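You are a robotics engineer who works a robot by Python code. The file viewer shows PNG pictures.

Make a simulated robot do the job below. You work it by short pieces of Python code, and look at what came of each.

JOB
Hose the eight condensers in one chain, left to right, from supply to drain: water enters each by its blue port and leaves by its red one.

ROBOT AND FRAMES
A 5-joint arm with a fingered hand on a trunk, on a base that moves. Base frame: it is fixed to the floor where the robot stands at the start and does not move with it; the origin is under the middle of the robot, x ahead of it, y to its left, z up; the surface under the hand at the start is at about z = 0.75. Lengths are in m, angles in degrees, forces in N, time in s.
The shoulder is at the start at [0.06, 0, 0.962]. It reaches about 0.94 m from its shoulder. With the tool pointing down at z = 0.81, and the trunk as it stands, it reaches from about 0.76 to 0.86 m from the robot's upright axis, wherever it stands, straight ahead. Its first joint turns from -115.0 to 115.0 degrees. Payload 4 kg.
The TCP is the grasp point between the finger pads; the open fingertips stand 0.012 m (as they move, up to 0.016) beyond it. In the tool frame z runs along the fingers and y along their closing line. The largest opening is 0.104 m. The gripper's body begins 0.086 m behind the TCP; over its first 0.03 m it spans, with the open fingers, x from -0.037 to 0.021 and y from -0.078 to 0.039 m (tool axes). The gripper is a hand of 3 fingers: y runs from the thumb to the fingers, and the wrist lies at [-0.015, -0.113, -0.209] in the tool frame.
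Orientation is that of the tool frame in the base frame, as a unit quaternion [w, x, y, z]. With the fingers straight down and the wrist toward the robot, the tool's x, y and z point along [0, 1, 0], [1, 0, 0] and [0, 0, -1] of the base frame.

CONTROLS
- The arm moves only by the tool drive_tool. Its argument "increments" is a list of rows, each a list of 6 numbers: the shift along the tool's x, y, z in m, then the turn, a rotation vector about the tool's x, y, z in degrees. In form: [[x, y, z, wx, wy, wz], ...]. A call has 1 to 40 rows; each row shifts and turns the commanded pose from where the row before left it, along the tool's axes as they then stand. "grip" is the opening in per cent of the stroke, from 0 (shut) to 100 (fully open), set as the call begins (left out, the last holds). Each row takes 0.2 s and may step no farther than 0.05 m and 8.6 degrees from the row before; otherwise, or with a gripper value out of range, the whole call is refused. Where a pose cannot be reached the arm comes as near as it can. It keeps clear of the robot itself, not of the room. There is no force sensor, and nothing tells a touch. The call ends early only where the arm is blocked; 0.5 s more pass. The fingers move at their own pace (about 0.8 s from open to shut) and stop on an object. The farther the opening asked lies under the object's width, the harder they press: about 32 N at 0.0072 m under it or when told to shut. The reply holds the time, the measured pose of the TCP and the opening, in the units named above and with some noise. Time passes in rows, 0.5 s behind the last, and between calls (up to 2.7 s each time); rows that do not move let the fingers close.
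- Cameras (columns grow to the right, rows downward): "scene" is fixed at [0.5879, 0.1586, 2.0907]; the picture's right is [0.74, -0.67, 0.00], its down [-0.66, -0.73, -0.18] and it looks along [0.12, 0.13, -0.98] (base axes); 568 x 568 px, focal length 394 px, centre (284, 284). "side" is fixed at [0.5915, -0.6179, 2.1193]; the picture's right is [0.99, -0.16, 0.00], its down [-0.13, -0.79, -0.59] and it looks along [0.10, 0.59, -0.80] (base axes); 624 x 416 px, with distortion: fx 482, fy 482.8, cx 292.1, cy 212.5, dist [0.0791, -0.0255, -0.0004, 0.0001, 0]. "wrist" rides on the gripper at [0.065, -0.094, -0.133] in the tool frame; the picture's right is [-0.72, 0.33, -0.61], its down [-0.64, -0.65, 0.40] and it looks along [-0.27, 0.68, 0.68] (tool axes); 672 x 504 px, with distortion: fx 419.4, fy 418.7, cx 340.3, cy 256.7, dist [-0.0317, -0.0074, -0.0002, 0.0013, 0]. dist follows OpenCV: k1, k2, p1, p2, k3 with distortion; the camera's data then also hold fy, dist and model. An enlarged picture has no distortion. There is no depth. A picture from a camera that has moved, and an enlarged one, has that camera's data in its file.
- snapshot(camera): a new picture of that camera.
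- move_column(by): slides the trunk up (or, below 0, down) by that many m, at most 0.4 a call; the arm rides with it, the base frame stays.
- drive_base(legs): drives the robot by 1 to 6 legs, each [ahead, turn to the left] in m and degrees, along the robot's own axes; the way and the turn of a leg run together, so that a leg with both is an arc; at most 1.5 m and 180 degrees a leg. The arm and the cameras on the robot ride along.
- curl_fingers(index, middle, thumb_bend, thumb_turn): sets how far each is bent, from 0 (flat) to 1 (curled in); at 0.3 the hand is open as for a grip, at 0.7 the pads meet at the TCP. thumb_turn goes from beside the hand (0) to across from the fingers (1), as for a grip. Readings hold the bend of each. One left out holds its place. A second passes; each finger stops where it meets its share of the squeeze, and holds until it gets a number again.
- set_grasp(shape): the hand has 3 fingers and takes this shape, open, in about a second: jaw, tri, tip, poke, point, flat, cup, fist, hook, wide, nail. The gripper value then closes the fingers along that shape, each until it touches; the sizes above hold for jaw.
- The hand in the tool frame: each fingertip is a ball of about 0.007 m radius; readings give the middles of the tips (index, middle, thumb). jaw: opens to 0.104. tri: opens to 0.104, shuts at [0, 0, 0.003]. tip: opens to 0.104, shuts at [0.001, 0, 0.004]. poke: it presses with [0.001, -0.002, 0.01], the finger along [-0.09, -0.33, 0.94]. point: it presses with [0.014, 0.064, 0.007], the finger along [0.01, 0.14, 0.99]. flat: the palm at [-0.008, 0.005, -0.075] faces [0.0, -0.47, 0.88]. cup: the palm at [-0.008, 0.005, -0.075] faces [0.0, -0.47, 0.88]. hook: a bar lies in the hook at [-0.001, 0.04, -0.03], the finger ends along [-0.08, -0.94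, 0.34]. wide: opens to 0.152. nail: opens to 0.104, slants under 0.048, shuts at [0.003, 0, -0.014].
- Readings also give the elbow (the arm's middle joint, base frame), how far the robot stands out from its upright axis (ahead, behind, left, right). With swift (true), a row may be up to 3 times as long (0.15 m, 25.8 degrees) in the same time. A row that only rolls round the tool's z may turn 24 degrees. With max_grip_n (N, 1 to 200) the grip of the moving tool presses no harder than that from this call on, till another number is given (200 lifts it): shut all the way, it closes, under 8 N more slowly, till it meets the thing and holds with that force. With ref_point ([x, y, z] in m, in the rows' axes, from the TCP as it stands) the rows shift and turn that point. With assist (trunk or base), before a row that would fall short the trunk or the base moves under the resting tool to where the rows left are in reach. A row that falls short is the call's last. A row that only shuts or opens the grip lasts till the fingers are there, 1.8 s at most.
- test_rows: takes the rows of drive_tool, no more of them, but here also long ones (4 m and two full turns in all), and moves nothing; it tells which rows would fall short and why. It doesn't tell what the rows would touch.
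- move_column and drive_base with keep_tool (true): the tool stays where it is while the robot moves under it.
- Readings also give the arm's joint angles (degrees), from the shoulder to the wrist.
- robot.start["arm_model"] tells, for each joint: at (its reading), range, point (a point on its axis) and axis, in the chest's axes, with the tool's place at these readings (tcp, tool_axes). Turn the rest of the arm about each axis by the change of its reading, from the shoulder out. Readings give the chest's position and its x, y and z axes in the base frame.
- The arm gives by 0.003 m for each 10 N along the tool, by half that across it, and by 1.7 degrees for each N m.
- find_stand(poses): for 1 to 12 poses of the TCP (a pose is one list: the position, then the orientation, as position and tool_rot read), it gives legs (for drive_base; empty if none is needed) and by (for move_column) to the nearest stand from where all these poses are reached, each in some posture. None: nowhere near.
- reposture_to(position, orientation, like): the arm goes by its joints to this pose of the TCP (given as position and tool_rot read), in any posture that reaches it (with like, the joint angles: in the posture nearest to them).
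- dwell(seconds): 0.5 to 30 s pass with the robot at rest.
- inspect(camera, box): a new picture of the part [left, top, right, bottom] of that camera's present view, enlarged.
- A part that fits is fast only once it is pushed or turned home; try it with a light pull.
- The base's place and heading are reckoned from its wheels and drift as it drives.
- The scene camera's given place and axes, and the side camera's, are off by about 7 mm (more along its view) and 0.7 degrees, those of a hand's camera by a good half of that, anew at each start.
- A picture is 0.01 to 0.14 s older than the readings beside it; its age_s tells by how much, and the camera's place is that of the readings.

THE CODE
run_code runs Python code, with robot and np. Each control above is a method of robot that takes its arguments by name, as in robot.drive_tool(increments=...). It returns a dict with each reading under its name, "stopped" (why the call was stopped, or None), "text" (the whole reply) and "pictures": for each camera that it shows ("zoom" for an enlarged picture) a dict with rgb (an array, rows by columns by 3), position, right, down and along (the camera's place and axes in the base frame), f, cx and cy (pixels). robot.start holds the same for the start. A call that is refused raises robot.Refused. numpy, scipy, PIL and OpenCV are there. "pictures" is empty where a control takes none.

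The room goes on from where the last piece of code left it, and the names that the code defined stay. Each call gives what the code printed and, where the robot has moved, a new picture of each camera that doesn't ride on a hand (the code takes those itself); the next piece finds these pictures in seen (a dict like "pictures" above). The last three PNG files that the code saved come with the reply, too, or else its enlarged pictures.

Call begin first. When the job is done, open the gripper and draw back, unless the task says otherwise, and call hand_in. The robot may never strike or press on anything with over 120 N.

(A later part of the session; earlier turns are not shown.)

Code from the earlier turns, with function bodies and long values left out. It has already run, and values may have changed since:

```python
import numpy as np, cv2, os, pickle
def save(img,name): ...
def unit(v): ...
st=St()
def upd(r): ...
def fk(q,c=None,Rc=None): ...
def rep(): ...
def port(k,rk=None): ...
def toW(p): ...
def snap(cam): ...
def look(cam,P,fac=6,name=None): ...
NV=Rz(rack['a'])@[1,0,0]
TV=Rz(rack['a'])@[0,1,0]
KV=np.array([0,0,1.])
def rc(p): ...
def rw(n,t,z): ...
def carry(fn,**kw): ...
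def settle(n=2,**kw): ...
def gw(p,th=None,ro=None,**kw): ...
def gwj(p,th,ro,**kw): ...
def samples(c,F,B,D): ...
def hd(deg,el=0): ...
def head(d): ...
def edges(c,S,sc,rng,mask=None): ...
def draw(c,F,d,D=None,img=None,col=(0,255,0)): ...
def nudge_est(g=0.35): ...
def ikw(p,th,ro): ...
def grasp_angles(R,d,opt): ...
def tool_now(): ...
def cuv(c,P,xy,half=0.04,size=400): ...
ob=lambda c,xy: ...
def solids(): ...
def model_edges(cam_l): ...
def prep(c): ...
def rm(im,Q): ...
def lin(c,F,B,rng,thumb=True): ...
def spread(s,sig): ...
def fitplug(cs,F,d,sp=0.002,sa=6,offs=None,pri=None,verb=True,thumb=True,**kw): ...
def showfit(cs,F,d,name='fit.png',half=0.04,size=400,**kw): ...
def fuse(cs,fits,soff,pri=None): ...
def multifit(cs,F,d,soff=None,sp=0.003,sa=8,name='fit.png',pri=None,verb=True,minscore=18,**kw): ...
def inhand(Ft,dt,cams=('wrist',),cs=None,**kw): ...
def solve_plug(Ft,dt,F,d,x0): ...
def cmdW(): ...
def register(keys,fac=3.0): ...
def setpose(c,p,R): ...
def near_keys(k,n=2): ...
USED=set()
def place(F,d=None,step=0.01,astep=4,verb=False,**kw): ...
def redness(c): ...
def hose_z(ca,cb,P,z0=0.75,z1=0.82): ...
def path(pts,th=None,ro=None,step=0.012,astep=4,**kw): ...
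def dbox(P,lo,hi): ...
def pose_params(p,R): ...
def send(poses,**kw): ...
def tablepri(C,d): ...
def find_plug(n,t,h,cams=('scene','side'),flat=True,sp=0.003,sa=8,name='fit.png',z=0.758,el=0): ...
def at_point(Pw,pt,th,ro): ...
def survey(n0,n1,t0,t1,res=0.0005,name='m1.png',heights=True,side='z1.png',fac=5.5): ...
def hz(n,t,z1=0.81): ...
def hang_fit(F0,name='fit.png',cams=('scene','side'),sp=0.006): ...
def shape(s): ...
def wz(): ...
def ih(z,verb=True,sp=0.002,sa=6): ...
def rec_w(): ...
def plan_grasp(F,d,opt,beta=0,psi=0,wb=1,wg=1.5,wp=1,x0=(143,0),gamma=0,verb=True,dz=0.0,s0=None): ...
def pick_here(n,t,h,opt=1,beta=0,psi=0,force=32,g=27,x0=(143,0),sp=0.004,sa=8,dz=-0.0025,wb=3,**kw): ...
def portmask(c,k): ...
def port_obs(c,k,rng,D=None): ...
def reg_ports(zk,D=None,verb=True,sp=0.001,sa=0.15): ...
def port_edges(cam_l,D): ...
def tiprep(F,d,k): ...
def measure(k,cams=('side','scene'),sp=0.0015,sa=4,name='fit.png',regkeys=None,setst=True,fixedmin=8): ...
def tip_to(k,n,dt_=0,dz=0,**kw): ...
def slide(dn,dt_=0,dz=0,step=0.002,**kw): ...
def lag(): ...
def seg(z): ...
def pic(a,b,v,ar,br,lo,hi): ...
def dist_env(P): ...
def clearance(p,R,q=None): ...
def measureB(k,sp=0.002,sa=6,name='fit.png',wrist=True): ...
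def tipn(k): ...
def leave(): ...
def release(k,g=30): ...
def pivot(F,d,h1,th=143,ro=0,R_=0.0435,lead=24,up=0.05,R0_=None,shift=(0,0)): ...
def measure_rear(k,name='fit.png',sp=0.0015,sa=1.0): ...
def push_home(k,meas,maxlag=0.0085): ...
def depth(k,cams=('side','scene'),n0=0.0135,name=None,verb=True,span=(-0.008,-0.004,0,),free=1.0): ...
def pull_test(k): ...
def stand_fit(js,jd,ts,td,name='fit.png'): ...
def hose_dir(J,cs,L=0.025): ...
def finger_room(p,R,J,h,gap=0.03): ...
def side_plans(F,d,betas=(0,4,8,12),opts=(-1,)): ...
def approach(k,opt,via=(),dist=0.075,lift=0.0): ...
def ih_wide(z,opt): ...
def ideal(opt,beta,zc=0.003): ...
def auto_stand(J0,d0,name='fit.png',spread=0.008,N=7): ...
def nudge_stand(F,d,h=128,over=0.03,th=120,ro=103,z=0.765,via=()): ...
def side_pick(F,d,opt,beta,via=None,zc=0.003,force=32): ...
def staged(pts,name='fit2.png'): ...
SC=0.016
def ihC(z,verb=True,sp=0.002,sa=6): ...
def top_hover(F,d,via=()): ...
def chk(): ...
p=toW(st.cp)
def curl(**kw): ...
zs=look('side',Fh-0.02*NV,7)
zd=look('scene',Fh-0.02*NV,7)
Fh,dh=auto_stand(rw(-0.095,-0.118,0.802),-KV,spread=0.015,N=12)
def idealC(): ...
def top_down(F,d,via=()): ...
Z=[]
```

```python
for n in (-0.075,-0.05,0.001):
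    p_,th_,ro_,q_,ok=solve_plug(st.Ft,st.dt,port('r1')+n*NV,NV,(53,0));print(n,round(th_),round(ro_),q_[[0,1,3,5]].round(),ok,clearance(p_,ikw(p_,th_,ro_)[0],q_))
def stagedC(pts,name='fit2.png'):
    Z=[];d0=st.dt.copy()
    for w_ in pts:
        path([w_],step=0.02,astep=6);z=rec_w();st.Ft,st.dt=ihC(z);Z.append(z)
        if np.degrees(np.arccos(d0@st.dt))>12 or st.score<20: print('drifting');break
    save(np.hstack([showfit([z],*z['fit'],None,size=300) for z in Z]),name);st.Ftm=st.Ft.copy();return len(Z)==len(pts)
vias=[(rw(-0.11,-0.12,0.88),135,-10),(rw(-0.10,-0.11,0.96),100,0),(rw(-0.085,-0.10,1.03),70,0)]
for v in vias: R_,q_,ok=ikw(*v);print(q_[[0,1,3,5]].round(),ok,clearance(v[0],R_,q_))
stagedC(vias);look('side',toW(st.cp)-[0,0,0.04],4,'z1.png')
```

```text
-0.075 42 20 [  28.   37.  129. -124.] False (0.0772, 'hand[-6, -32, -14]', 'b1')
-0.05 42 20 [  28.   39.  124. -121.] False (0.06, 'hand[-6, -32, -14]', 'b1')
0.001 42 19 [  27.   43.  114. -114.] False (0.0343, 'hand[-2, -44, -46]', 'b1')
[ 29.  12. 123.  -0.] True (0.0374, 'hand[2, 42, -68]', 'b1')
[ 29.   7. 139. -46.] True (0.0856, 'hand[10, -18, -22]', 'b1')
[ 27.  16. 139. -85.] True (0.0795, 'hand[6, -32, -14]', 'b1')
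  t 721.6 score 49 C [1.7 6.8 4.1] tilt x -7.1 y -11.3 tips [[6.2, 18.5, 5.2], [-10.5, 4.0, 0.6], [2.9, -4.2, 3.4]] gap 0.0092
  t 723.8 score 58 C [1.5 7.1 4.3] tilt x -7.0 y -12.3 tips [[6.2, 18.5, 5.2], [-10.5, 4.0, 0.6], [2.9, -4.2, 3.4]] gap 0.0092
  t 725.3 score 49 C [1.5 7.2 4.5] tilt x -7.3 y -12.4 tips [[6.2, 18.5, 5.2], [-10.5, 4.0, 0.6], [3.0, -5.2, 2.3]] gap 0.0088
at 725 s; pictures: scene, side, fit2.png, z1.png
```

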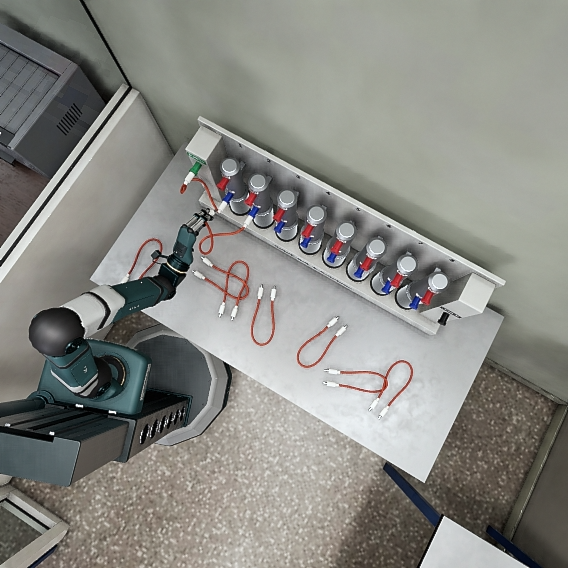

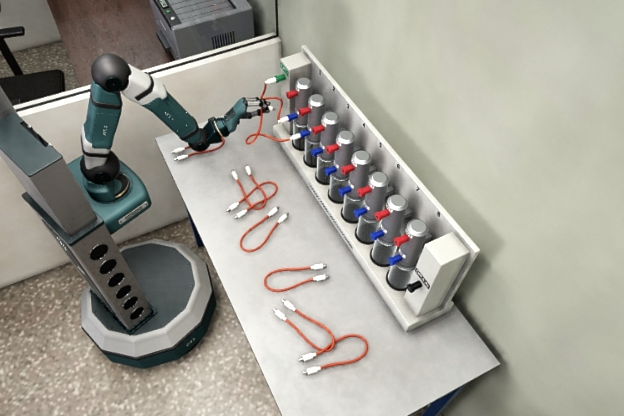

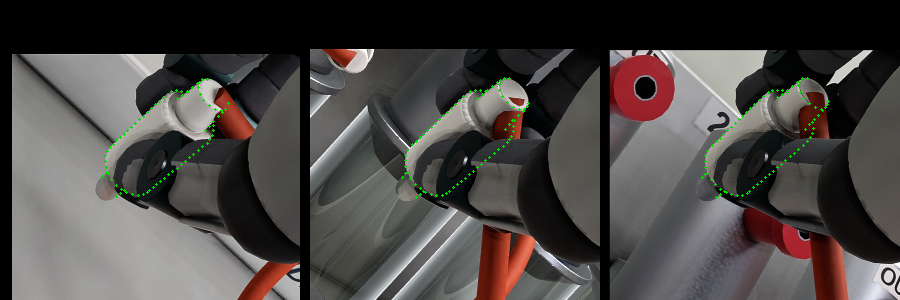

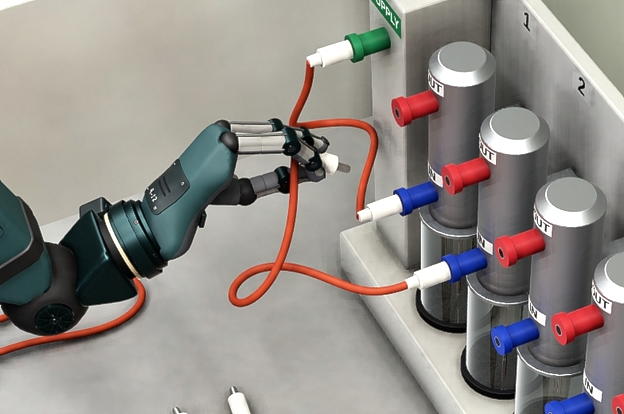

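```python
c0=st.c.copy()
for dz in (-0.08,-0.12,-0.16):
    st.c=c0+[0,0,dz]
    print(dz,ikw(toW(st.cp),st.cth,st.cro)[1:])
    for n in (-0.06,-0.04,0.001):
        p_,th_,ro_,q_,ok=solve_plug(st.Ft,st.dt,port('r1')+n*NV,NV,(53,0));print('  ',n,round(th_),round(ro_),q_[[0,1,3,5]].round(),ok,clearance(p_,ikw(p_,th_,ro_)[0],q_))
st.c=c0
def trunk(by):
    r=upd(robot.move_column(by=by,keep_tool=True));print('trunk',r['stopped'],st.c[2]);rep()
    st.cp=(st.p+fk(st.q)[0])/2;st.cR=st.R.copy()
trunk(-0.14)
p_,th_,ro_,q_,ok=solve_plug(st.Ft,st.dt,port('r1')-0.05*NV,NV,(53,0));print(q_,ok)
stagedC([(p_,th_,ro_)]);settle(1);nudge_est(0.4)
F,d=measureB('r1');c=snap('wrist');save(c['rgb'],'w.png')
```

```text
-0.08 (array([ 27.394 ,   3.3182,   0.    , 136.7855,   0.    , -70.1037,   0.    ]), True)
   -0.06 41 19 [  28.   26.  127. -113.] True (0.0651, 'hand[-6, -32, -14]', 'b1')
   -0.04 40 19 [  27.   28.  123. -111.] True (0.0537, 'hand[-6, -32, -14]', 'b1')
   0.001 40 18 [  27.   33.  115. -107.] True (0.0323, 'hand[-2, -44, -46]', 'b1')
-0.12 (array([ 27.3942,  -1.8719,   0.    , 134.3429,   0.    , -62.471 ,   0.    ]), True)
   -0.06 41 19 [  28.   20.  127. -107.] True (0.0651, 'hand[-6, -32, -14]', 'b1')
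   -0.04 40 19 [  27.   23.  123. -105.] True (0.0537, 'hand[-6, -32, -14]', 'b1')
   0.001 40 18 [  27.   27.  114. -101.] True (0.0323, 'hand[-2, -44, -46]', 'b1')
-0.16 (array([ 27.3943,  -6.0807,   0.    , 131.1011,   0.    , -55.0204,   0.    ]), True)
   -0.06 41 19 [  28.   15.  126. -100.] True (0.0651, 'hand[-6, -32, -14]', 'b1')
   -0.04 40 19 [ 27.  17. 122. -99.] True (0.0537, 'hand[-6, -32, -14]', 'b1')
   0.001 40 18 [ 27.  23. 114. -96.] True (0.0323, 'hand[-2, -44, -46]', 'b1')
trunk None 0.8319
t 728.1 p [0.6996 0.5991 1.0309] err mm [1.5 0.7 1. ] fk [ 1.6 -0.4  0.9] ang [ 0.2 -0.  -0. ] q [ 27.4  -4.2 132.2 -57.8   0. ] gap 0.0088
[  27.403    18.5532    0.      124.2623    0.     -102.3198   18.9853] True
  t 730.0 score 36 C [1.3 7.3 4.4] tilt x -7.5 y -12.2 tips [[5.5, 19.0, 6.4], [-10.7, 3.0, 0.9], [3.0, -5.2, 2.3]] gap 0.0087
t 730.5 score 58/93 tip (n,t,z) [-36.7   0.4  -0.3] rear (t,z) [ 0.6 -0.4] dir [-0.2  0.1] | hand C [2.3 7.3 5.1] beta 75.6 psi -12.2 gap 0.0087
at 731 s; pictures: scene, side, fit2.png, fit.png, w.png
```

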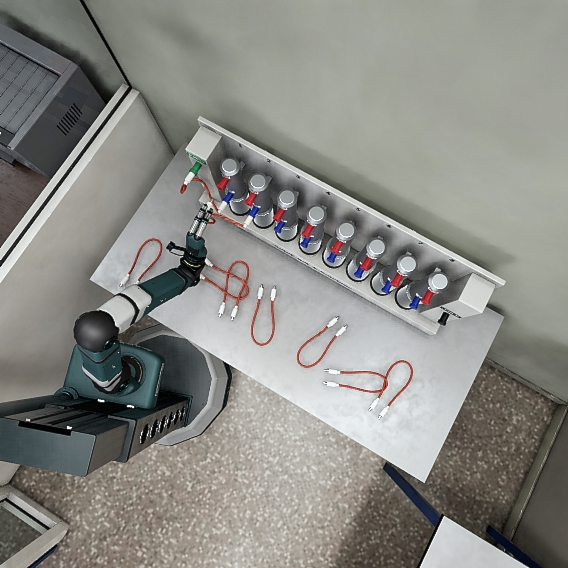

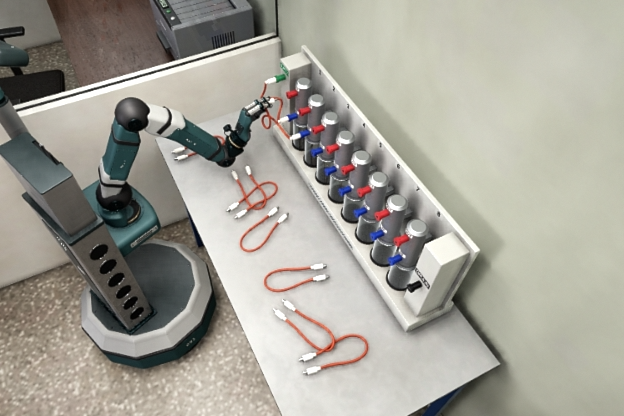

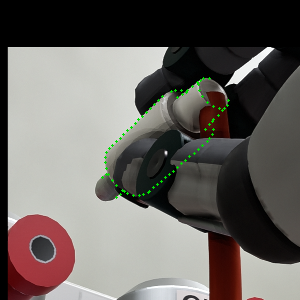

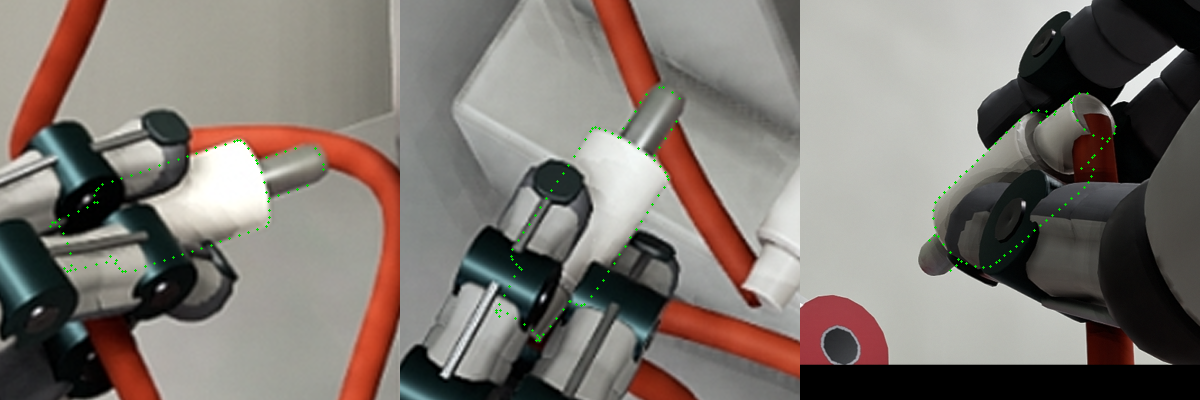

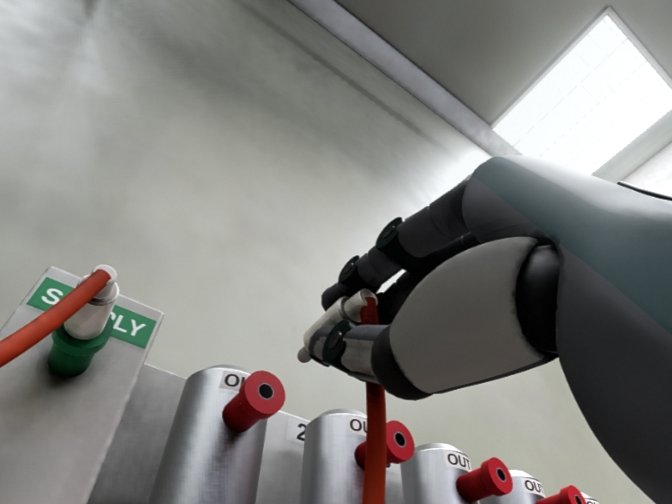

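```python
k='r1'
tip_to(k,-0.004);settle(1);F,d=measureB(k)
ok=push_home(k,lambda k:measureB(k,name=None));print(ok,lag(),(st.tips*1e3).round(1).tolist())
depth(k,name='fit2.png');c=snap('wrist');save(c['rgb'],'w.png')
```

```text
t 732.2 score 66/99 tip (n,t,z) [-3.2  0.6  0.9] rear (t,z) [-0.1  1.5] dir [ 0.7 -0.8] | hand C [2.7 8.3 6.1] beta 75.1 psi -13.2 gap 0.0087
t 733.6 score 55/92 tip (n,t,z) [ 3.8  0.2 -0.7] rear (t,z) [-2.4  1.8] dir [ 2.9 -2.7] | hand C [2.  9.1 4.5] beta 73.5 psi -15.6 gap 0.0088
   lag [-1.  -0.2  0.4] [-0.1  0.1  0.2]
  depth r1 score 58 tip (n,t,z) [ 8.   0.  -0.2] rear (t,z) [-1.6  1.2] dir [ 1.8 -1.5] lag [-2.8 -0.4  0.6] [-0.3  0.1  0.2]
  depth r1 score 58 tip (n,t,z) [ 8.9 -0.3 -0.2] rear (t,z) [-0.7  1.2] dir [ 0.4 -1.6] lag [-4.3 -0.   0.5] [-0.2  0.1  0. ]
  depth r1 score 60 tip (n,t,z) [ 9.6 -0.3  0. ] rear (t,z) [-0.6  2. ] dir [ 0.3 -2.2] lag [-5.9 -0.3  0.9] [-0.2  0.   0.1]
  depth r1 score 55 tip (n,t,z) [10.8 -0.   0.2] rear (t,z) [0.1 0. ] dir [-0.2  0.2] lag [-5.8  0.6 -0.8] [-0.2  0.1  0. ]
  depth r1 score 31 tip (n,t,z) [10.8 -0.1 -0. ] rear (t,z) [0.5 0.7] dir [-0.7 -0.8] lag [-4.7  0.7 -1.4] [-0.2  0.1 -0. ]
  depth r1 score 31 tip (n,t,z) [12.3 -0.1 -0.3] rear (t,z) [0.9 0.2] dir [-1.1 -0.6] lag [-4.2  1.3 -1.5] [-0.2  0.1 -0.1]
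  depth r1 score 33 tip (n,t,z) [13.2 -0.3 -0.4] rear (t,z) [0.6 0.2] dir [-1.  -0.7] lag [-6.8  0.4 -1.2] [-0.3 -0.  -0.1]
  depth r1 score 33 tip (n,t,z) [13.2 -0.2 -0.3] rear (t,z) [0.7 0.2] dir [-0.9 -0.6] lag [-8.3  1.  -0.9] [-0.4  0.1 -0.1]
False (array([-8.3,  1. , -0.9]), array([-0.4,  0.1, -0.1])) [[7.6, 20.1, 6.1], [-12.8, 12.7, 5.4], [4.3, -1.9, 0.8]]
  depth r1 score 33 tip (n,t,z) [13.3 -0.3 -0.4] rear (t,z) [0.6 0.2] dir [-1.  -0.7] lag [-8.3  1.  -0.9] [-0.4  0.1 -0.1]
at 739 s; pictures: scene, side, fit.png, fit2.png, w.png
```

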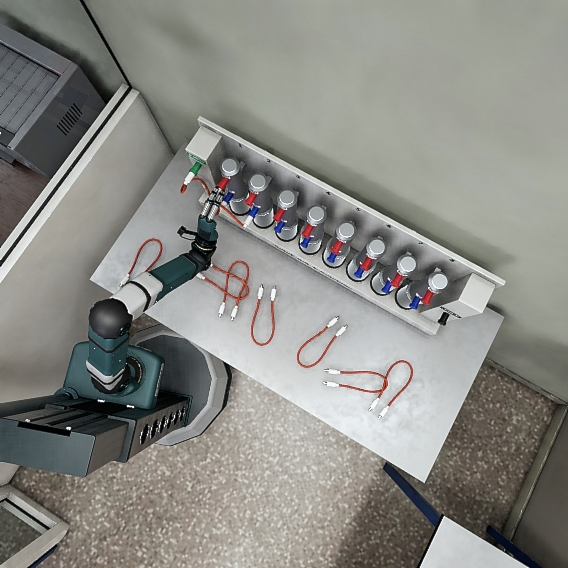

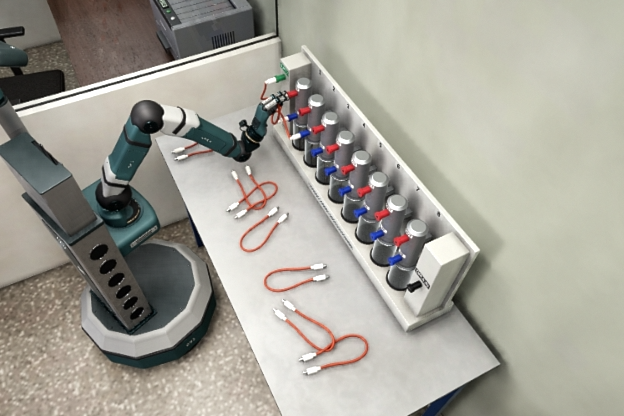

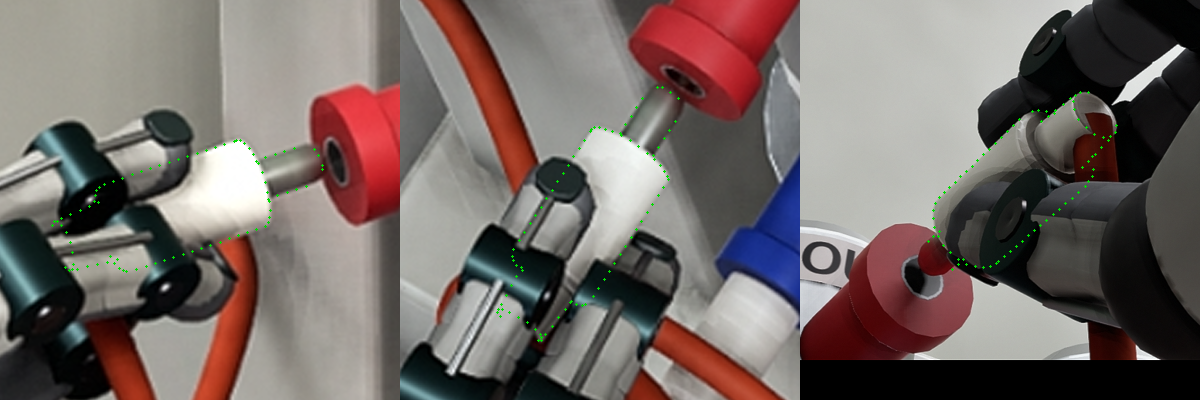

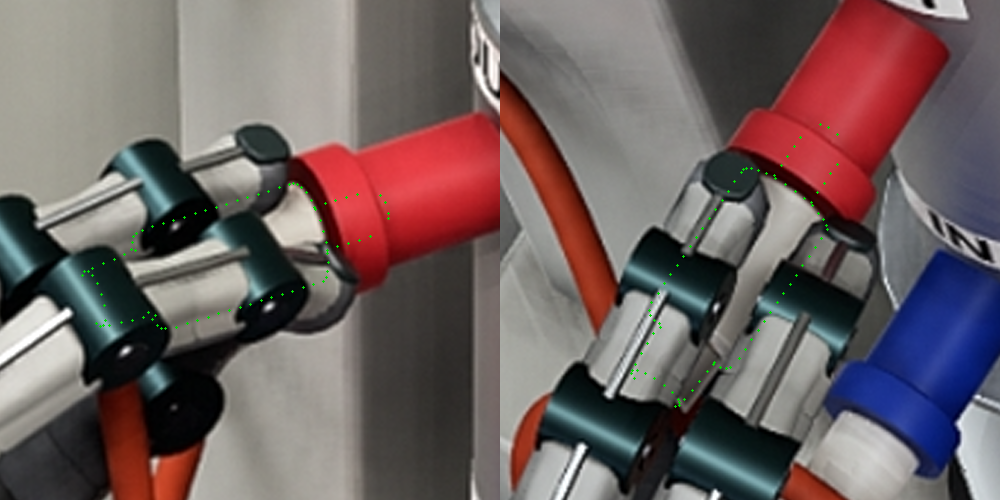

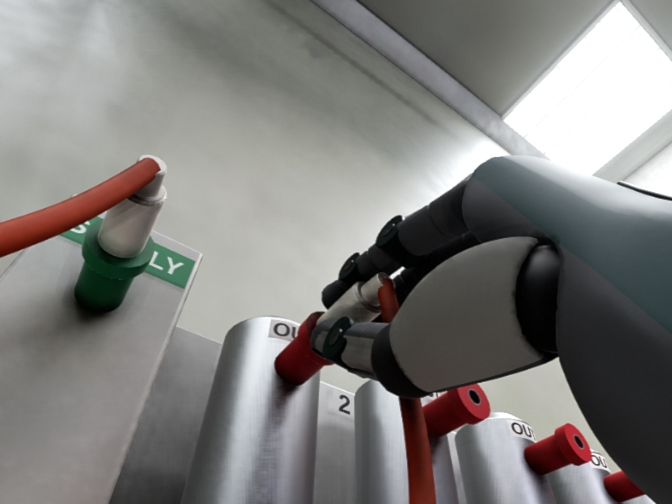

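```python
slide(-0.0083-0.003,step=0.003);print(lag());depth(k,span=(-0.005,-0.0025,0));slide(0.003,step=0.003)
curl(index=0.56,middle=0.56,thumb_bend=0.56);USED.add(k)
p=toW(st.cp);st.margin,m0=-1,st.margin
path([p-0.04*NV+0.003*TV,p-0.06*NV+0.02*TV+0.01*KV],step=0.01);st.margin=m0;print(st.worst)
depth(k,span=(-0.004,0),name='fit2.png');look('side',rw(-0.04,-0.1,0.97),4,'z1.png');c=snap('wrist');save(c['rgb'],'w.png')
```

```text
(array([ 1. ,  0.9, -0.7]), array([0.1, 0.1, 0.1]))
  depth r1 score 35 tip (n,t,z) [13.6 -0.3 -0.2] rear (t,z) [0.4 0.2] dir [-0.8 -0.4] lag [ 1.   0.9 -0.7] [0.1 0.1 0.1]
   curl {'index': 0.56, 'middle': 0.56, 'thumb_bend': 0.56} [0.56, 0.56, 0.55, 1.0] [[6.9, 25.6, 3.5], [-11.0, 24.2, 4.3], [-1.4, -25.0, 1.8]] gap 0.036 None
(0.0212, 'hand[6, -16, -26]', 'r1')
  depth r1 score 149 tip (n,t,z) [13.   0.3 -0.2] rear (t,z) [-1.5 -0.7] dir [2.1 0.6] lag [0.6 0.4 0.4] [ 0.2 -0.  -0. ]
at 747 s; pictures: scene, side, fit2.png, z1.png, w.png
```

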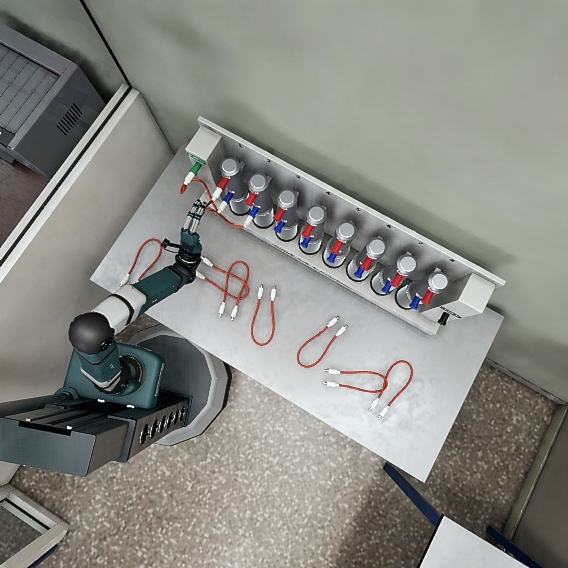

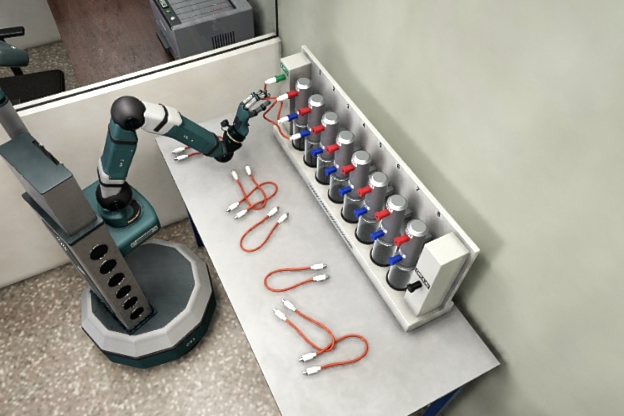

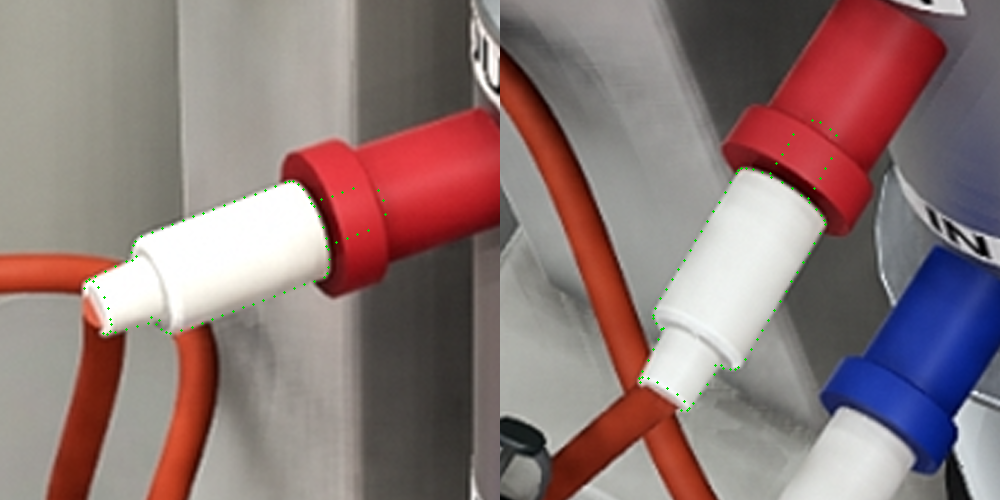

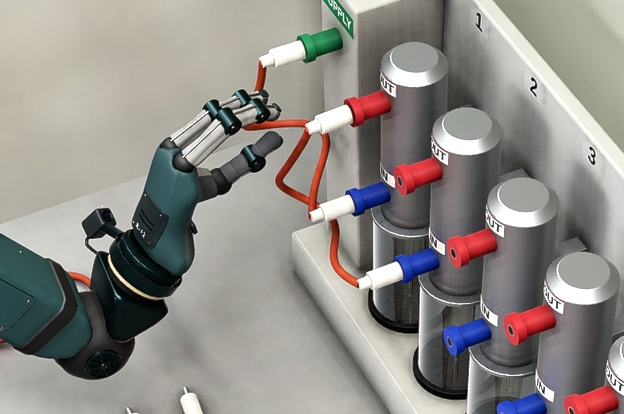

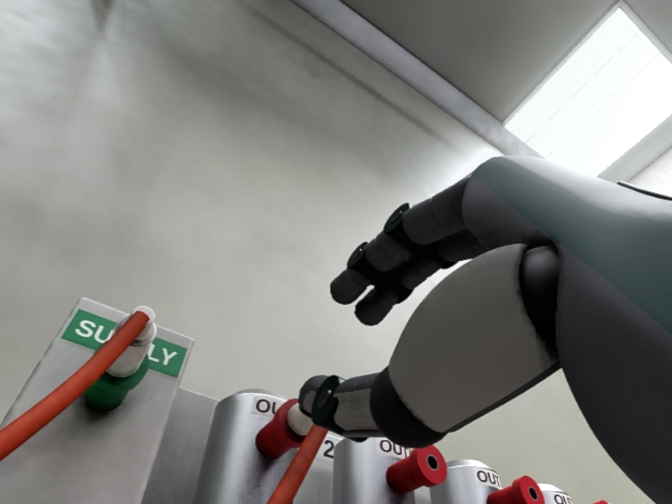

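```python
for kk in ('sup','b1','b2'): depth(kk,span=(0,))
slide(-0.02,step=0.01);shape('poke');print((st.tips*1e3).round(1))
PK=np.array([0.001,-0.002,0.01]);PD=unit([-0.09,-0.2,0.96])
def poke_home(k,x0=(40,0),push=0.008):
    n=depth(k,span=(0,));J=st.F-0.0375*st.d
    p_,th_,ro_,q_,ok=solve_plug(PK,PD,J-0.004*NV,NV,x0);print(round(th_),round(ro_),q_.round(),ok)
    if not ok: raise ValueError('reach')
    m0=st.margin;st.margin=-0.02
    try:
        path([(p_-0.035*NV,th_,ro_),p_-0.008*NV],step=0.012);settle(1);nudge_est(0.4)
        ims=[look('side',J,12)['rgb'],look('scene',J,12)['rgb']];save(np.hstack([cv2.resize(i,(int(i.shape[1]*400/i.shape[0]),400)) for i in ims]),'z1.png')
    finally: st.margin=m0
    return p_
pp=poke_home('r1');print(st.worst)
```

```text
depth sup score 152 tip (n,t,z) [13.7 -0.1  0. ] rear (t,z) [ 0.5 -0.2] dir [-0.7  0.2] lag [0.6 0.4 0.4] [ 0.2 -0.  -0. ]
  depth b1 score 127 tip (n,t,z) [13.9  0.2 -0.2] rear (t,z) [ 0.2 -0.2] dir [-0. -0.] lag [0.6 0.4 0.4] [ 0.2 -0.  -0. ]
  depth b2 score 135 tip (n,t,z) [14.   0.3 -0.3] rear (t,z) [-0.6  0.5] dir [ 1.  -0.9] lag [0.6 0.4 0.4] [ 0.2 -0.  -0. ]
[[  0.8   6.    4.9]
 [ -9.3  -2.5 -41.9]
 [ 11.9   1.8 -39.1]]
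  depth r1 score 144 tip (n,t,z) [12.9  0.1  0. ] rear (t,z) [-1.5 -0.5] dir [1.8 0.6] lag [0.2 0.  0.3] [ 0.  -0.   0.1]
41 17 [ 27.  19.   0. 121.   0. -99.  17.] True
(0.0373, 'hand[-8, -30, -14]', 'r1')
at 753 s; pictures: scene, side, z1.png
```

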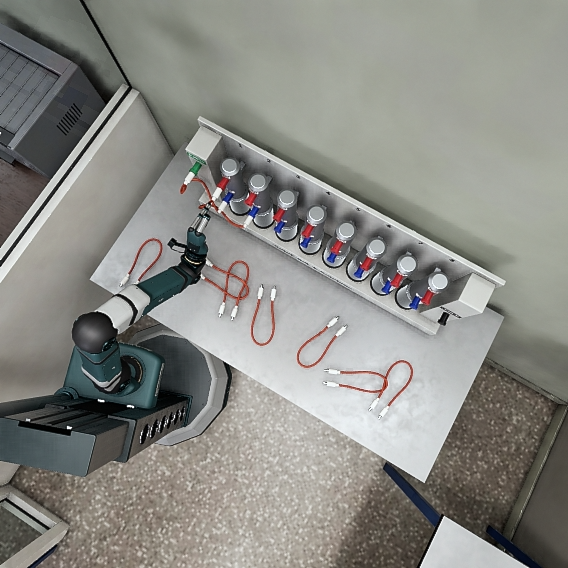

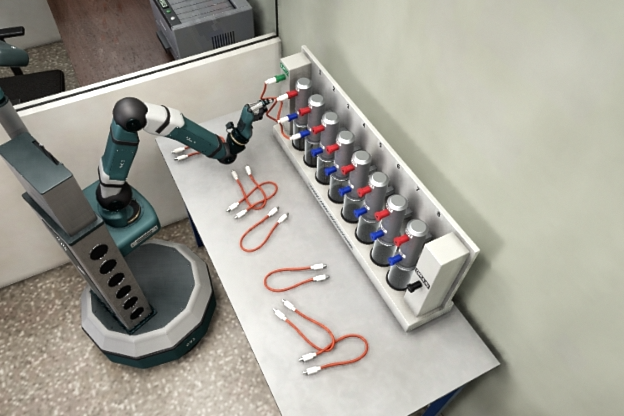

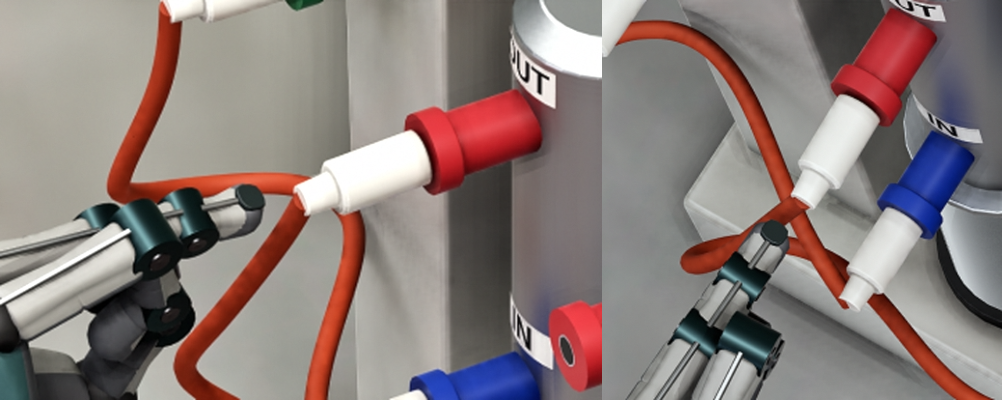

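```python
p,R=cmdW();B=p+R@st.tips[0];print((st.tips*1e3).round(1),rc(B)-rc(st.F-0.0375*st.d))
e=rc(B)-rc(st.F-0.0375*st.d)
m0=st.margin;st.margin=-0.02
slide(0,-e[1],-e[2]) if np.hypot(e[1],e[2])<0.004 else print('off')
slide(-e[0]-0.010,step=0.003);print(lag())
for i in range(6):
    slide(0.0025,step=0.0025);n=depth('r1',span=(0,));print((st.tips[0]*1e3).round(1))
    if lag()[0][0]<-6: break
depth('r1',span=(0,),name='fit2.png')
slide(-0.03,step=0.006);st.margin=m0;depth('r1',span=(0,),name='fit.png')
```

```text
[[  2.6   1.2   3. ]
 [ -9.9  -4.4 -47. ]
 [  6.4  -3.1 -40.9]] [-0.0194  0.0006  0.0016]
(array([ 0.9, -0.1,  1.2]), array([-0.1,  0.1, -0.1]))
  depth r1 score 139 tip (n,t,z) [12.9 -0.1  0.4] rear (t,z) [-1.2 -0.8] dir [1.2 1.4] lag [-0.1 -0.4  1.3] [-0.1  0.  -0.1]
[ 1.5 -0.3  2.5]
  depth r1 score 141 tip (n,t,z) [13.   0.1 -0.1] rear (t,z) [-1. -1.] dir [1.2 1. ] lag [-1.   0.2 -0.6] [-0.2 -0.  -0.1]
[ 1.5 -0.3  2.5]
  depth r1 score 144 tip (n,t,z) [13.2  0.  -0.1] rear (t,z) [-0.2  0.4] dir [ 0.3 -0.6] lag [-2.5  0.8  1.3] [-0.1  0.1  0.1]
[2.3 2.7 3.5]
  depth r1 score 139 tip (n,t,z) [13.5  0.   0.1] rear (t,z) [ 0.1 -1.5] dir [-0.1  1.8] lag [-4.4  0.7  1.7] [-0.2  0.2  0. ]
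[ 2.  -1.4  3.5]
  depth r1 score 142 tip (n,t,z) [14.2 -0.  -0. ] rear (t,z) [ 0.5 -0.3] dir [-0.6  0.3] lag [-5.9  1.9  1.8] [-0.3  0.4  0.1]
[ 2.  -1.4  3.5]
  depth r1 score 142 tip (n,t,z) [14.2 -0.1 -0.1] rear (t,z) [ 0.4 -0.1] dir [-0.5 -0.1] lag [-7.7  0.2  4.3] [-0.4  0.4  0.1]
[2.4 0.2 2.1]
  depth r1 score 142 tip (n,t,z) [14.2 -0.1 -0.1] rear (t,z) [ 0.4 -0.1] dir [-0.6  0. ] lag [-7.7  0.2  4.3] [-0.4  0.4  0.1]
  depth r1 score 157 tip (n,t,z) [14.1 -0.   0.2] rear (t,z) [ 0.5 -1.4] dir [-0.5  1.8] lag [-0.1 -0.9  1.6] [-0.2  0.2  0.4]
at 760 s; pictures: scene, side, fit2.png, fit.png
```

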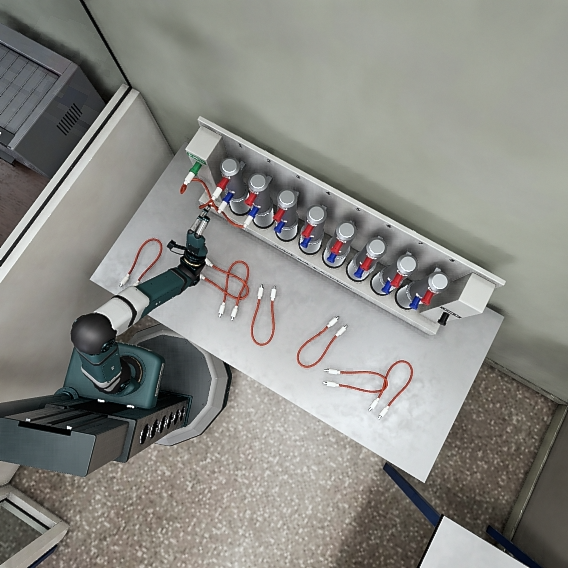

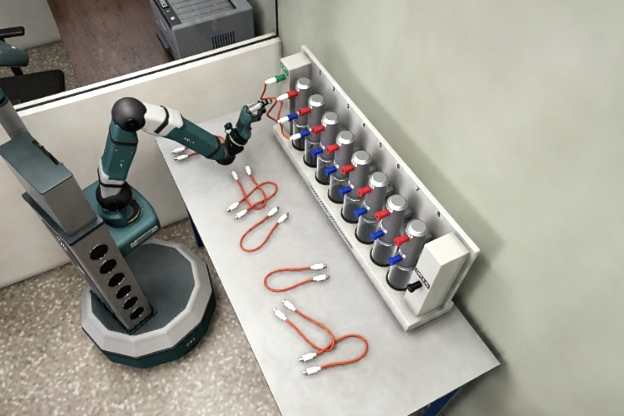

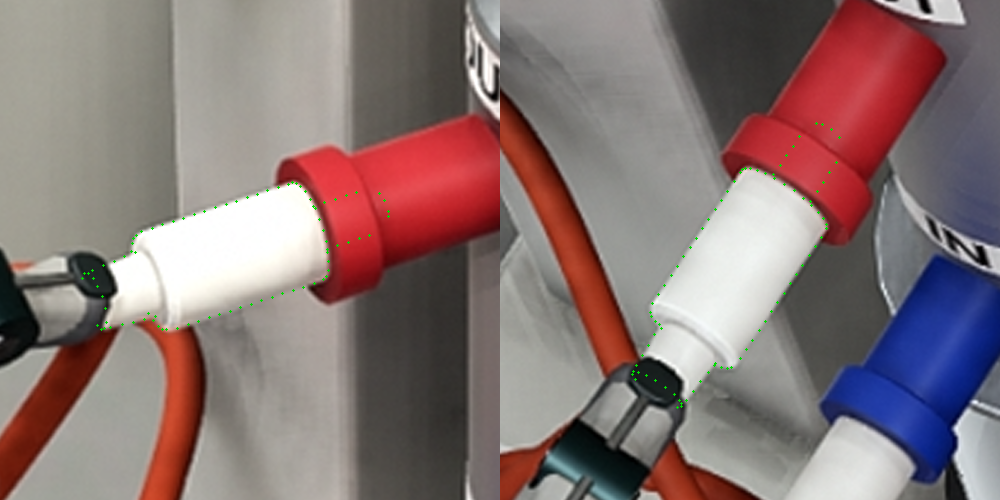

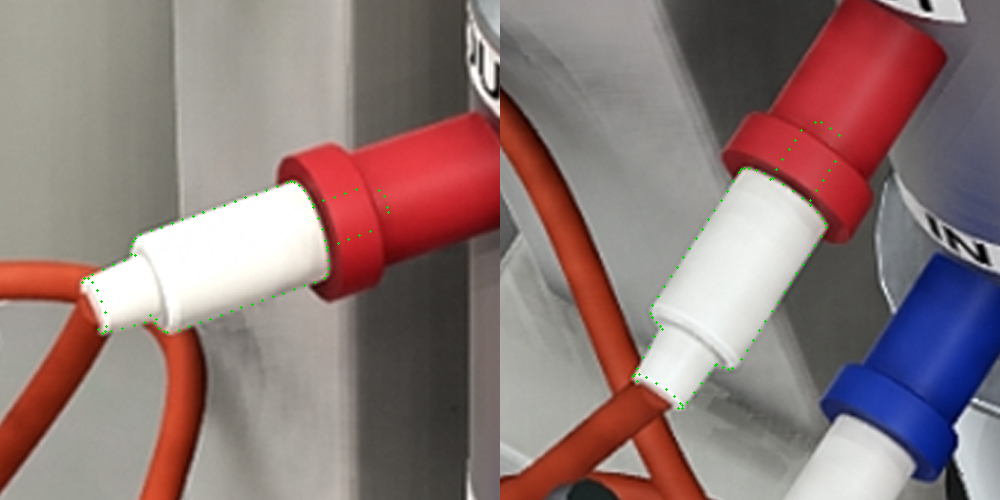

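```python
PB=np.array([0.002,-0.0003,0.003])
def poke_home(k,x0=(40,0),pd=PD,maxlag=6.0,via=()):
    n0=depth(k,span=(0,-0.004));J=st.F-0.0375*st.d
    p_,th_,ro_,q_,ok=solve_plug(PB,pd,J-0.009*NV,NV,x0);print('poke',round(th_),round(ro_),q_.round(),ok)
    if not ok: raise ValueError('reach')
    path(list(via)+[(p_-0.04*NV,th_,ro_)],step=0.018,astep=6)
    m0=st.margin;st.margin=-0.02
    try:
        path([p_-0.006*NV],step=0.01);settle(1);nudge_est(0.5);gw(p_,step=0.003,verb=False)
        for i in range(9):
            slide(0.0025,step=0.0025);n=depth(k,span=(0,),n0=n0 if i==0 else n,verb=False);l=lag()[0];print('    %.1f'%(n*1e3),l,end='')
            if l[0]<-maxlag and (n>0.0138 or l[0]<-8): break
            if np.hypot(l[1],l[2])>4: break
        print();slide(-0.045,step=0.008)
    finally: st.margin=m0
    return depth(k,span=(0,),name='fit.png')
slide(-0.02,step=0.01)
poke_home('sup');look('side',rw(-0.04,-0.1,0.97),4,'z1.png')
```

```text
depth sup score 149 tip (n,t,z) [13.7 -0.  -0. ] rear (t,z) [ 0.5 -0.2] dir [-0.6  0.1] lag [-0.5 -0.7  1.5] [-0.2  0.2  0.2]
poke 41 3 [ 17.  19.   0. 121.   0. -99.   3.] True
    13.7 [-1.3 -0.1  0.8]    13.8 [-1.8 -0.1  1. ]    13.8 [-3.5 -0.1  0.7]    14.0 [-4.9 -0.6  1.7]    13.9 [-6.8  0.6  3.2]
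  depth sup score 148 tip (n,t,z) [13.8  0.1 -0.1] rear (t,z) [ 0.3 -1.7] dir [-0.2  1.8] lag [ 0.1  0.  -0.5] [0.1 0.2 0.2]
at 770 s; pictures: scene, side, fit.png, z1.png
```

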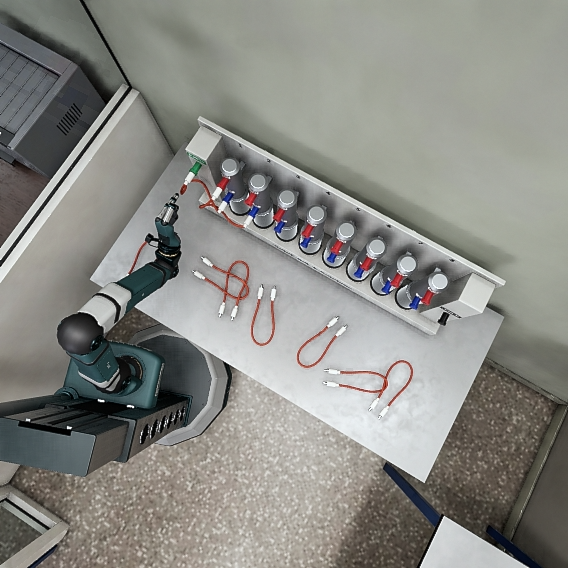

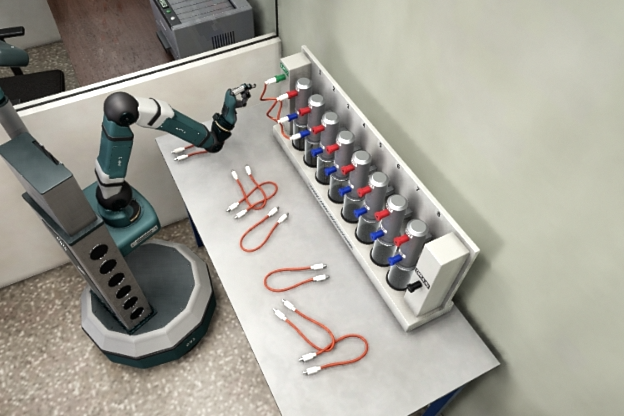

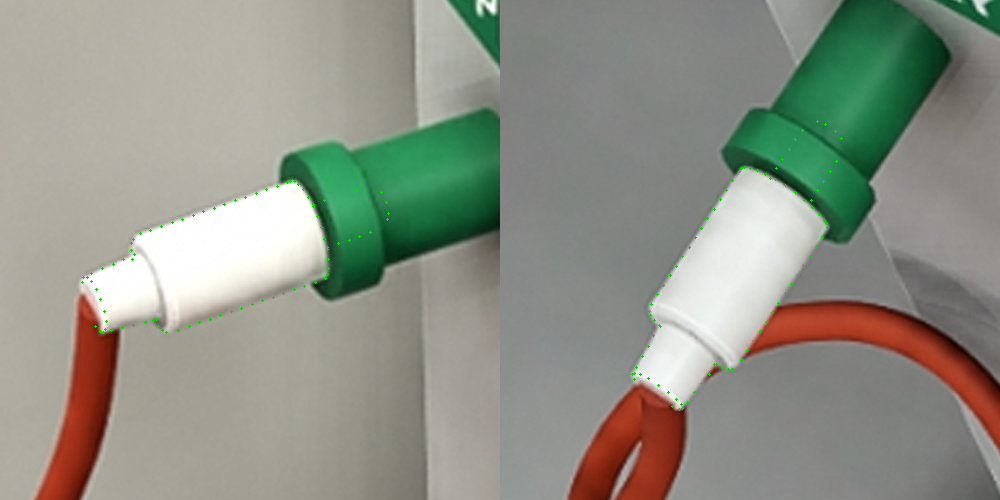

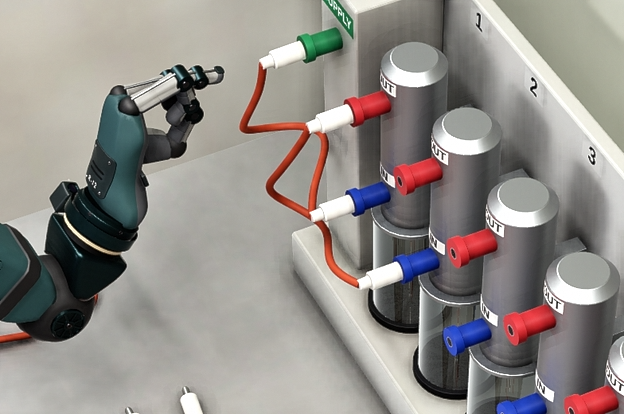

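```python
slide(-0.02,step=0.01)
carry(robot.move_column,by=0.4);carry(robot.move_column,by=0.05);rep()
gwj(rw(-0.2,-0.02,1.12),130,0);gwj(rw(-0.22,-0.04,0.95),140,0)
survey(-0.42,-0.14,0.0,0.23)
```

```text
t 777.5 p [0.6537 0.6865 1.4994] err mm [ 0.7 -2.8 -0.4] fk [ 1.4 -0.7  0.4] ang [-0.  -0.   0.2] q [  17.2   11.9  131.2 -102.     3.5] gap 0.0001
Traceback (most recent call last):
  File "code116", line 3, in <module>
    gwj(rw(-0.2,-0.02,1.12),130,0);gwj(rw(-0.22,-0.04,0.95),140,0)
    ~~~^^^^^^^^^^^^^^^^^^^^^^^^^^^
  File "code16", line 25, in gwj
    def gwj(p,th,ro,**kw): return gotoj(toO(p),th,ro,**kw)
                                  ~~~~~^^^^^^^^^^^^^^^^^^^
  File "code13", line 10, in gotoj
    if not ok: raise ValueError(f'unreachable {q1}')
               ^^^^^^^^^^^^^^^^^^^^^^^^^^^^^^^^^^^^^
ValueError: unreachable [ 18.7445  10.2758   0.     146.4975   0.     -26.7733   0.    ]
at 778 s; pictures: scene, side
```

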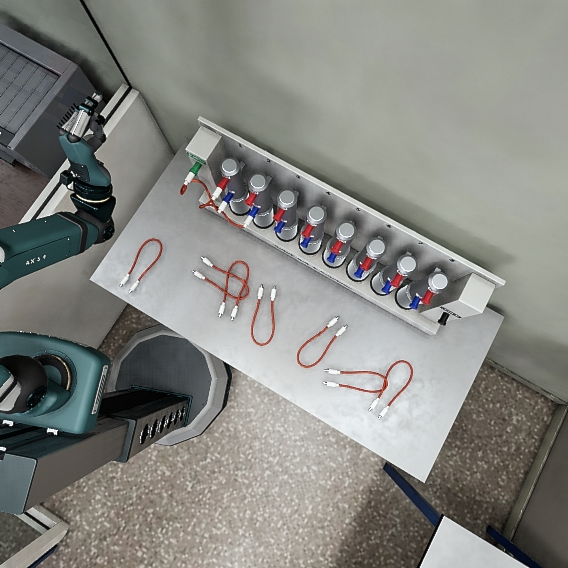

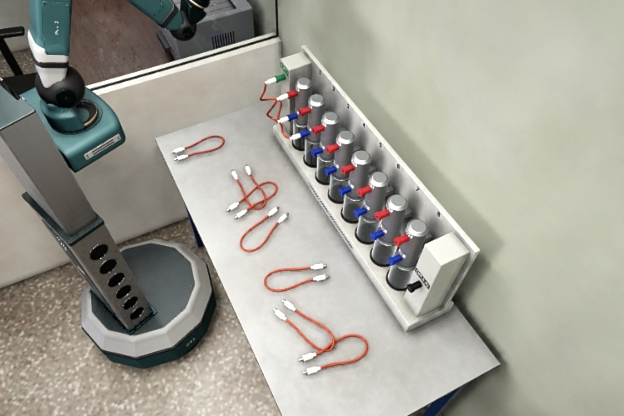

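```python
survey(-0.42,-0.02,-0.42,0.23,res=0.0007,side=None)
Fa,da=find_plug(-0.365,0.125,180,sp=0.005,sa=10,name='fit.png')
Fb,db=find_plug(-0.365,0.085,180,sp=0.005,sa=10,name='fit2.png')
```

```text
scene score 68 off 0.3 mm depth -2.3 mm, in-view angle -0.3
  side score 91 off 0.2 mm depth -1.8 mm, in-view angle 0.4
plug [-0.3779  0.1252  0.758 ] (np.float64(178.6), np.float64(-0.2))
  scene score 61 off 0.3 mm depth 9.0 mm, in-view angle -0.0
  side score 87 off 0.4 mm depth 7.2 mm, in-view angle 0.0
plug [-0.3796  0.085   0.758 ] (np.float64(176.6), np.float64(0.0))
at 778 s; pictures: m1.png, fit.png, fit2.png
```

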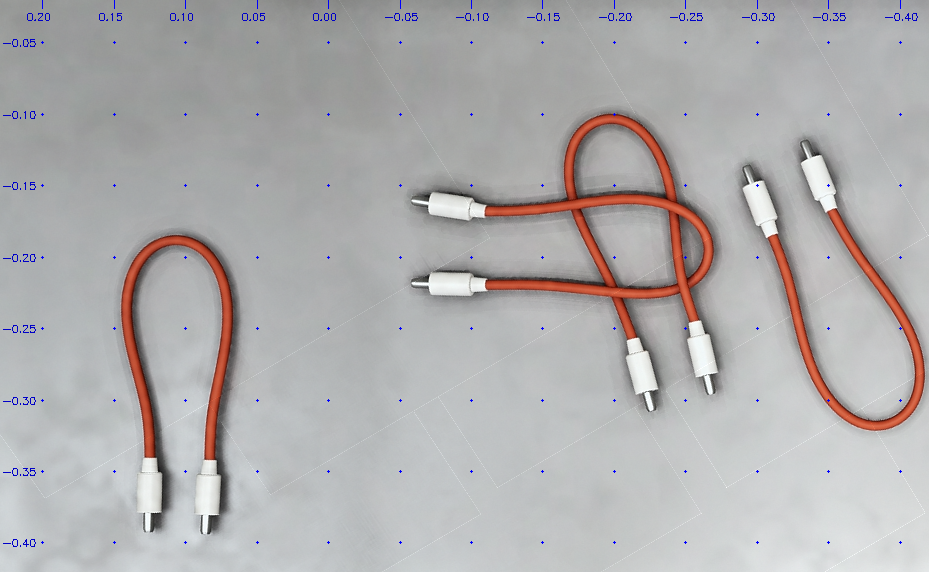

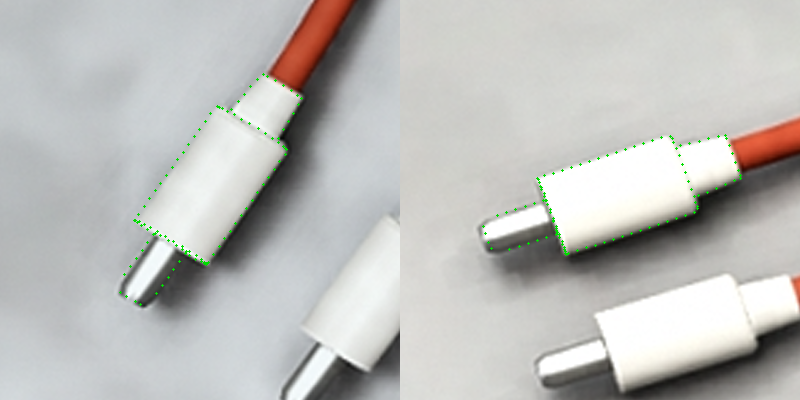

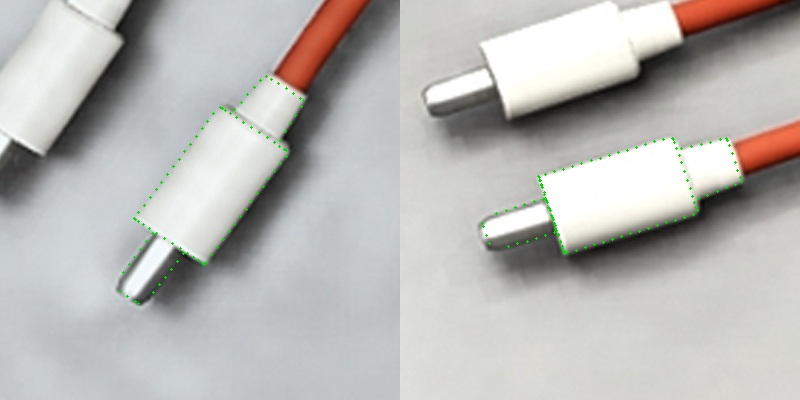

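```python
gwj(rw(-0.15,0.0,1.2),130,0);gwj(rw(-0.2,0.08,0.95),143,0)
pivot(Fa,da,124)
gw(toW(st.cp)+[0,0,0.02]);shape('jaw');settle(2,grip=27)
J=Fa-0.0375*da;Fa2=J+0.0375*hd(124);n_,t_,_=rc(Fa2)
Fa,da=find_plug(n_,t_,124,('wrist',),sp=0.006,sa=14);c=snap('wrist');save(c['rgb'],'w.png')
```

```text
t 780.8 p [0.6051 0.6753 1.2003] err mm [-1.4  0.4  0.4] fk [-1.   0.7  0.5] ang [0.  0.2 0.1] q [ 16.4   3.6 134.7  -8.3   0.2] gap 0.0001
t 783.1 p [0.5341 0.7359 0.9496] err mm [-1.1 -0.8 -0.3] fk [ 0.3 -1.  -1.3] ang [-0.1 -0.   0.2] q [  5.9  42.7 131.2 -31.    0.1] gap 0.0001
t 791.3 p [0.3513 0.7562 0.7652] err mm [0.5 0.5 2.8] fk [0.5 0.9 2.4] ang [-0.  -0.1  0. ] q [-14.7  79.5 127.5 -63.9   0. ] gap 0.0001
t 793.5 p [0.3484 0.7519 0.8341] err mm [-1.3 -1.   1.7] fk [-0.1  0.3  2. ] ang [-0.1  0.  -0. ] q [-14.6  67.1 138.4 -62.6  -0.1] gap 0.0001
  wrist score 8 off 0.3 mm depth 2.9 mm, in-view angle 0.1
plug [-0.3716  0.1568  0.7575] (np.float64(121.2), np.float64(-0.6))
at 796 s; pictures: scene, side, fit.png, w.png
```

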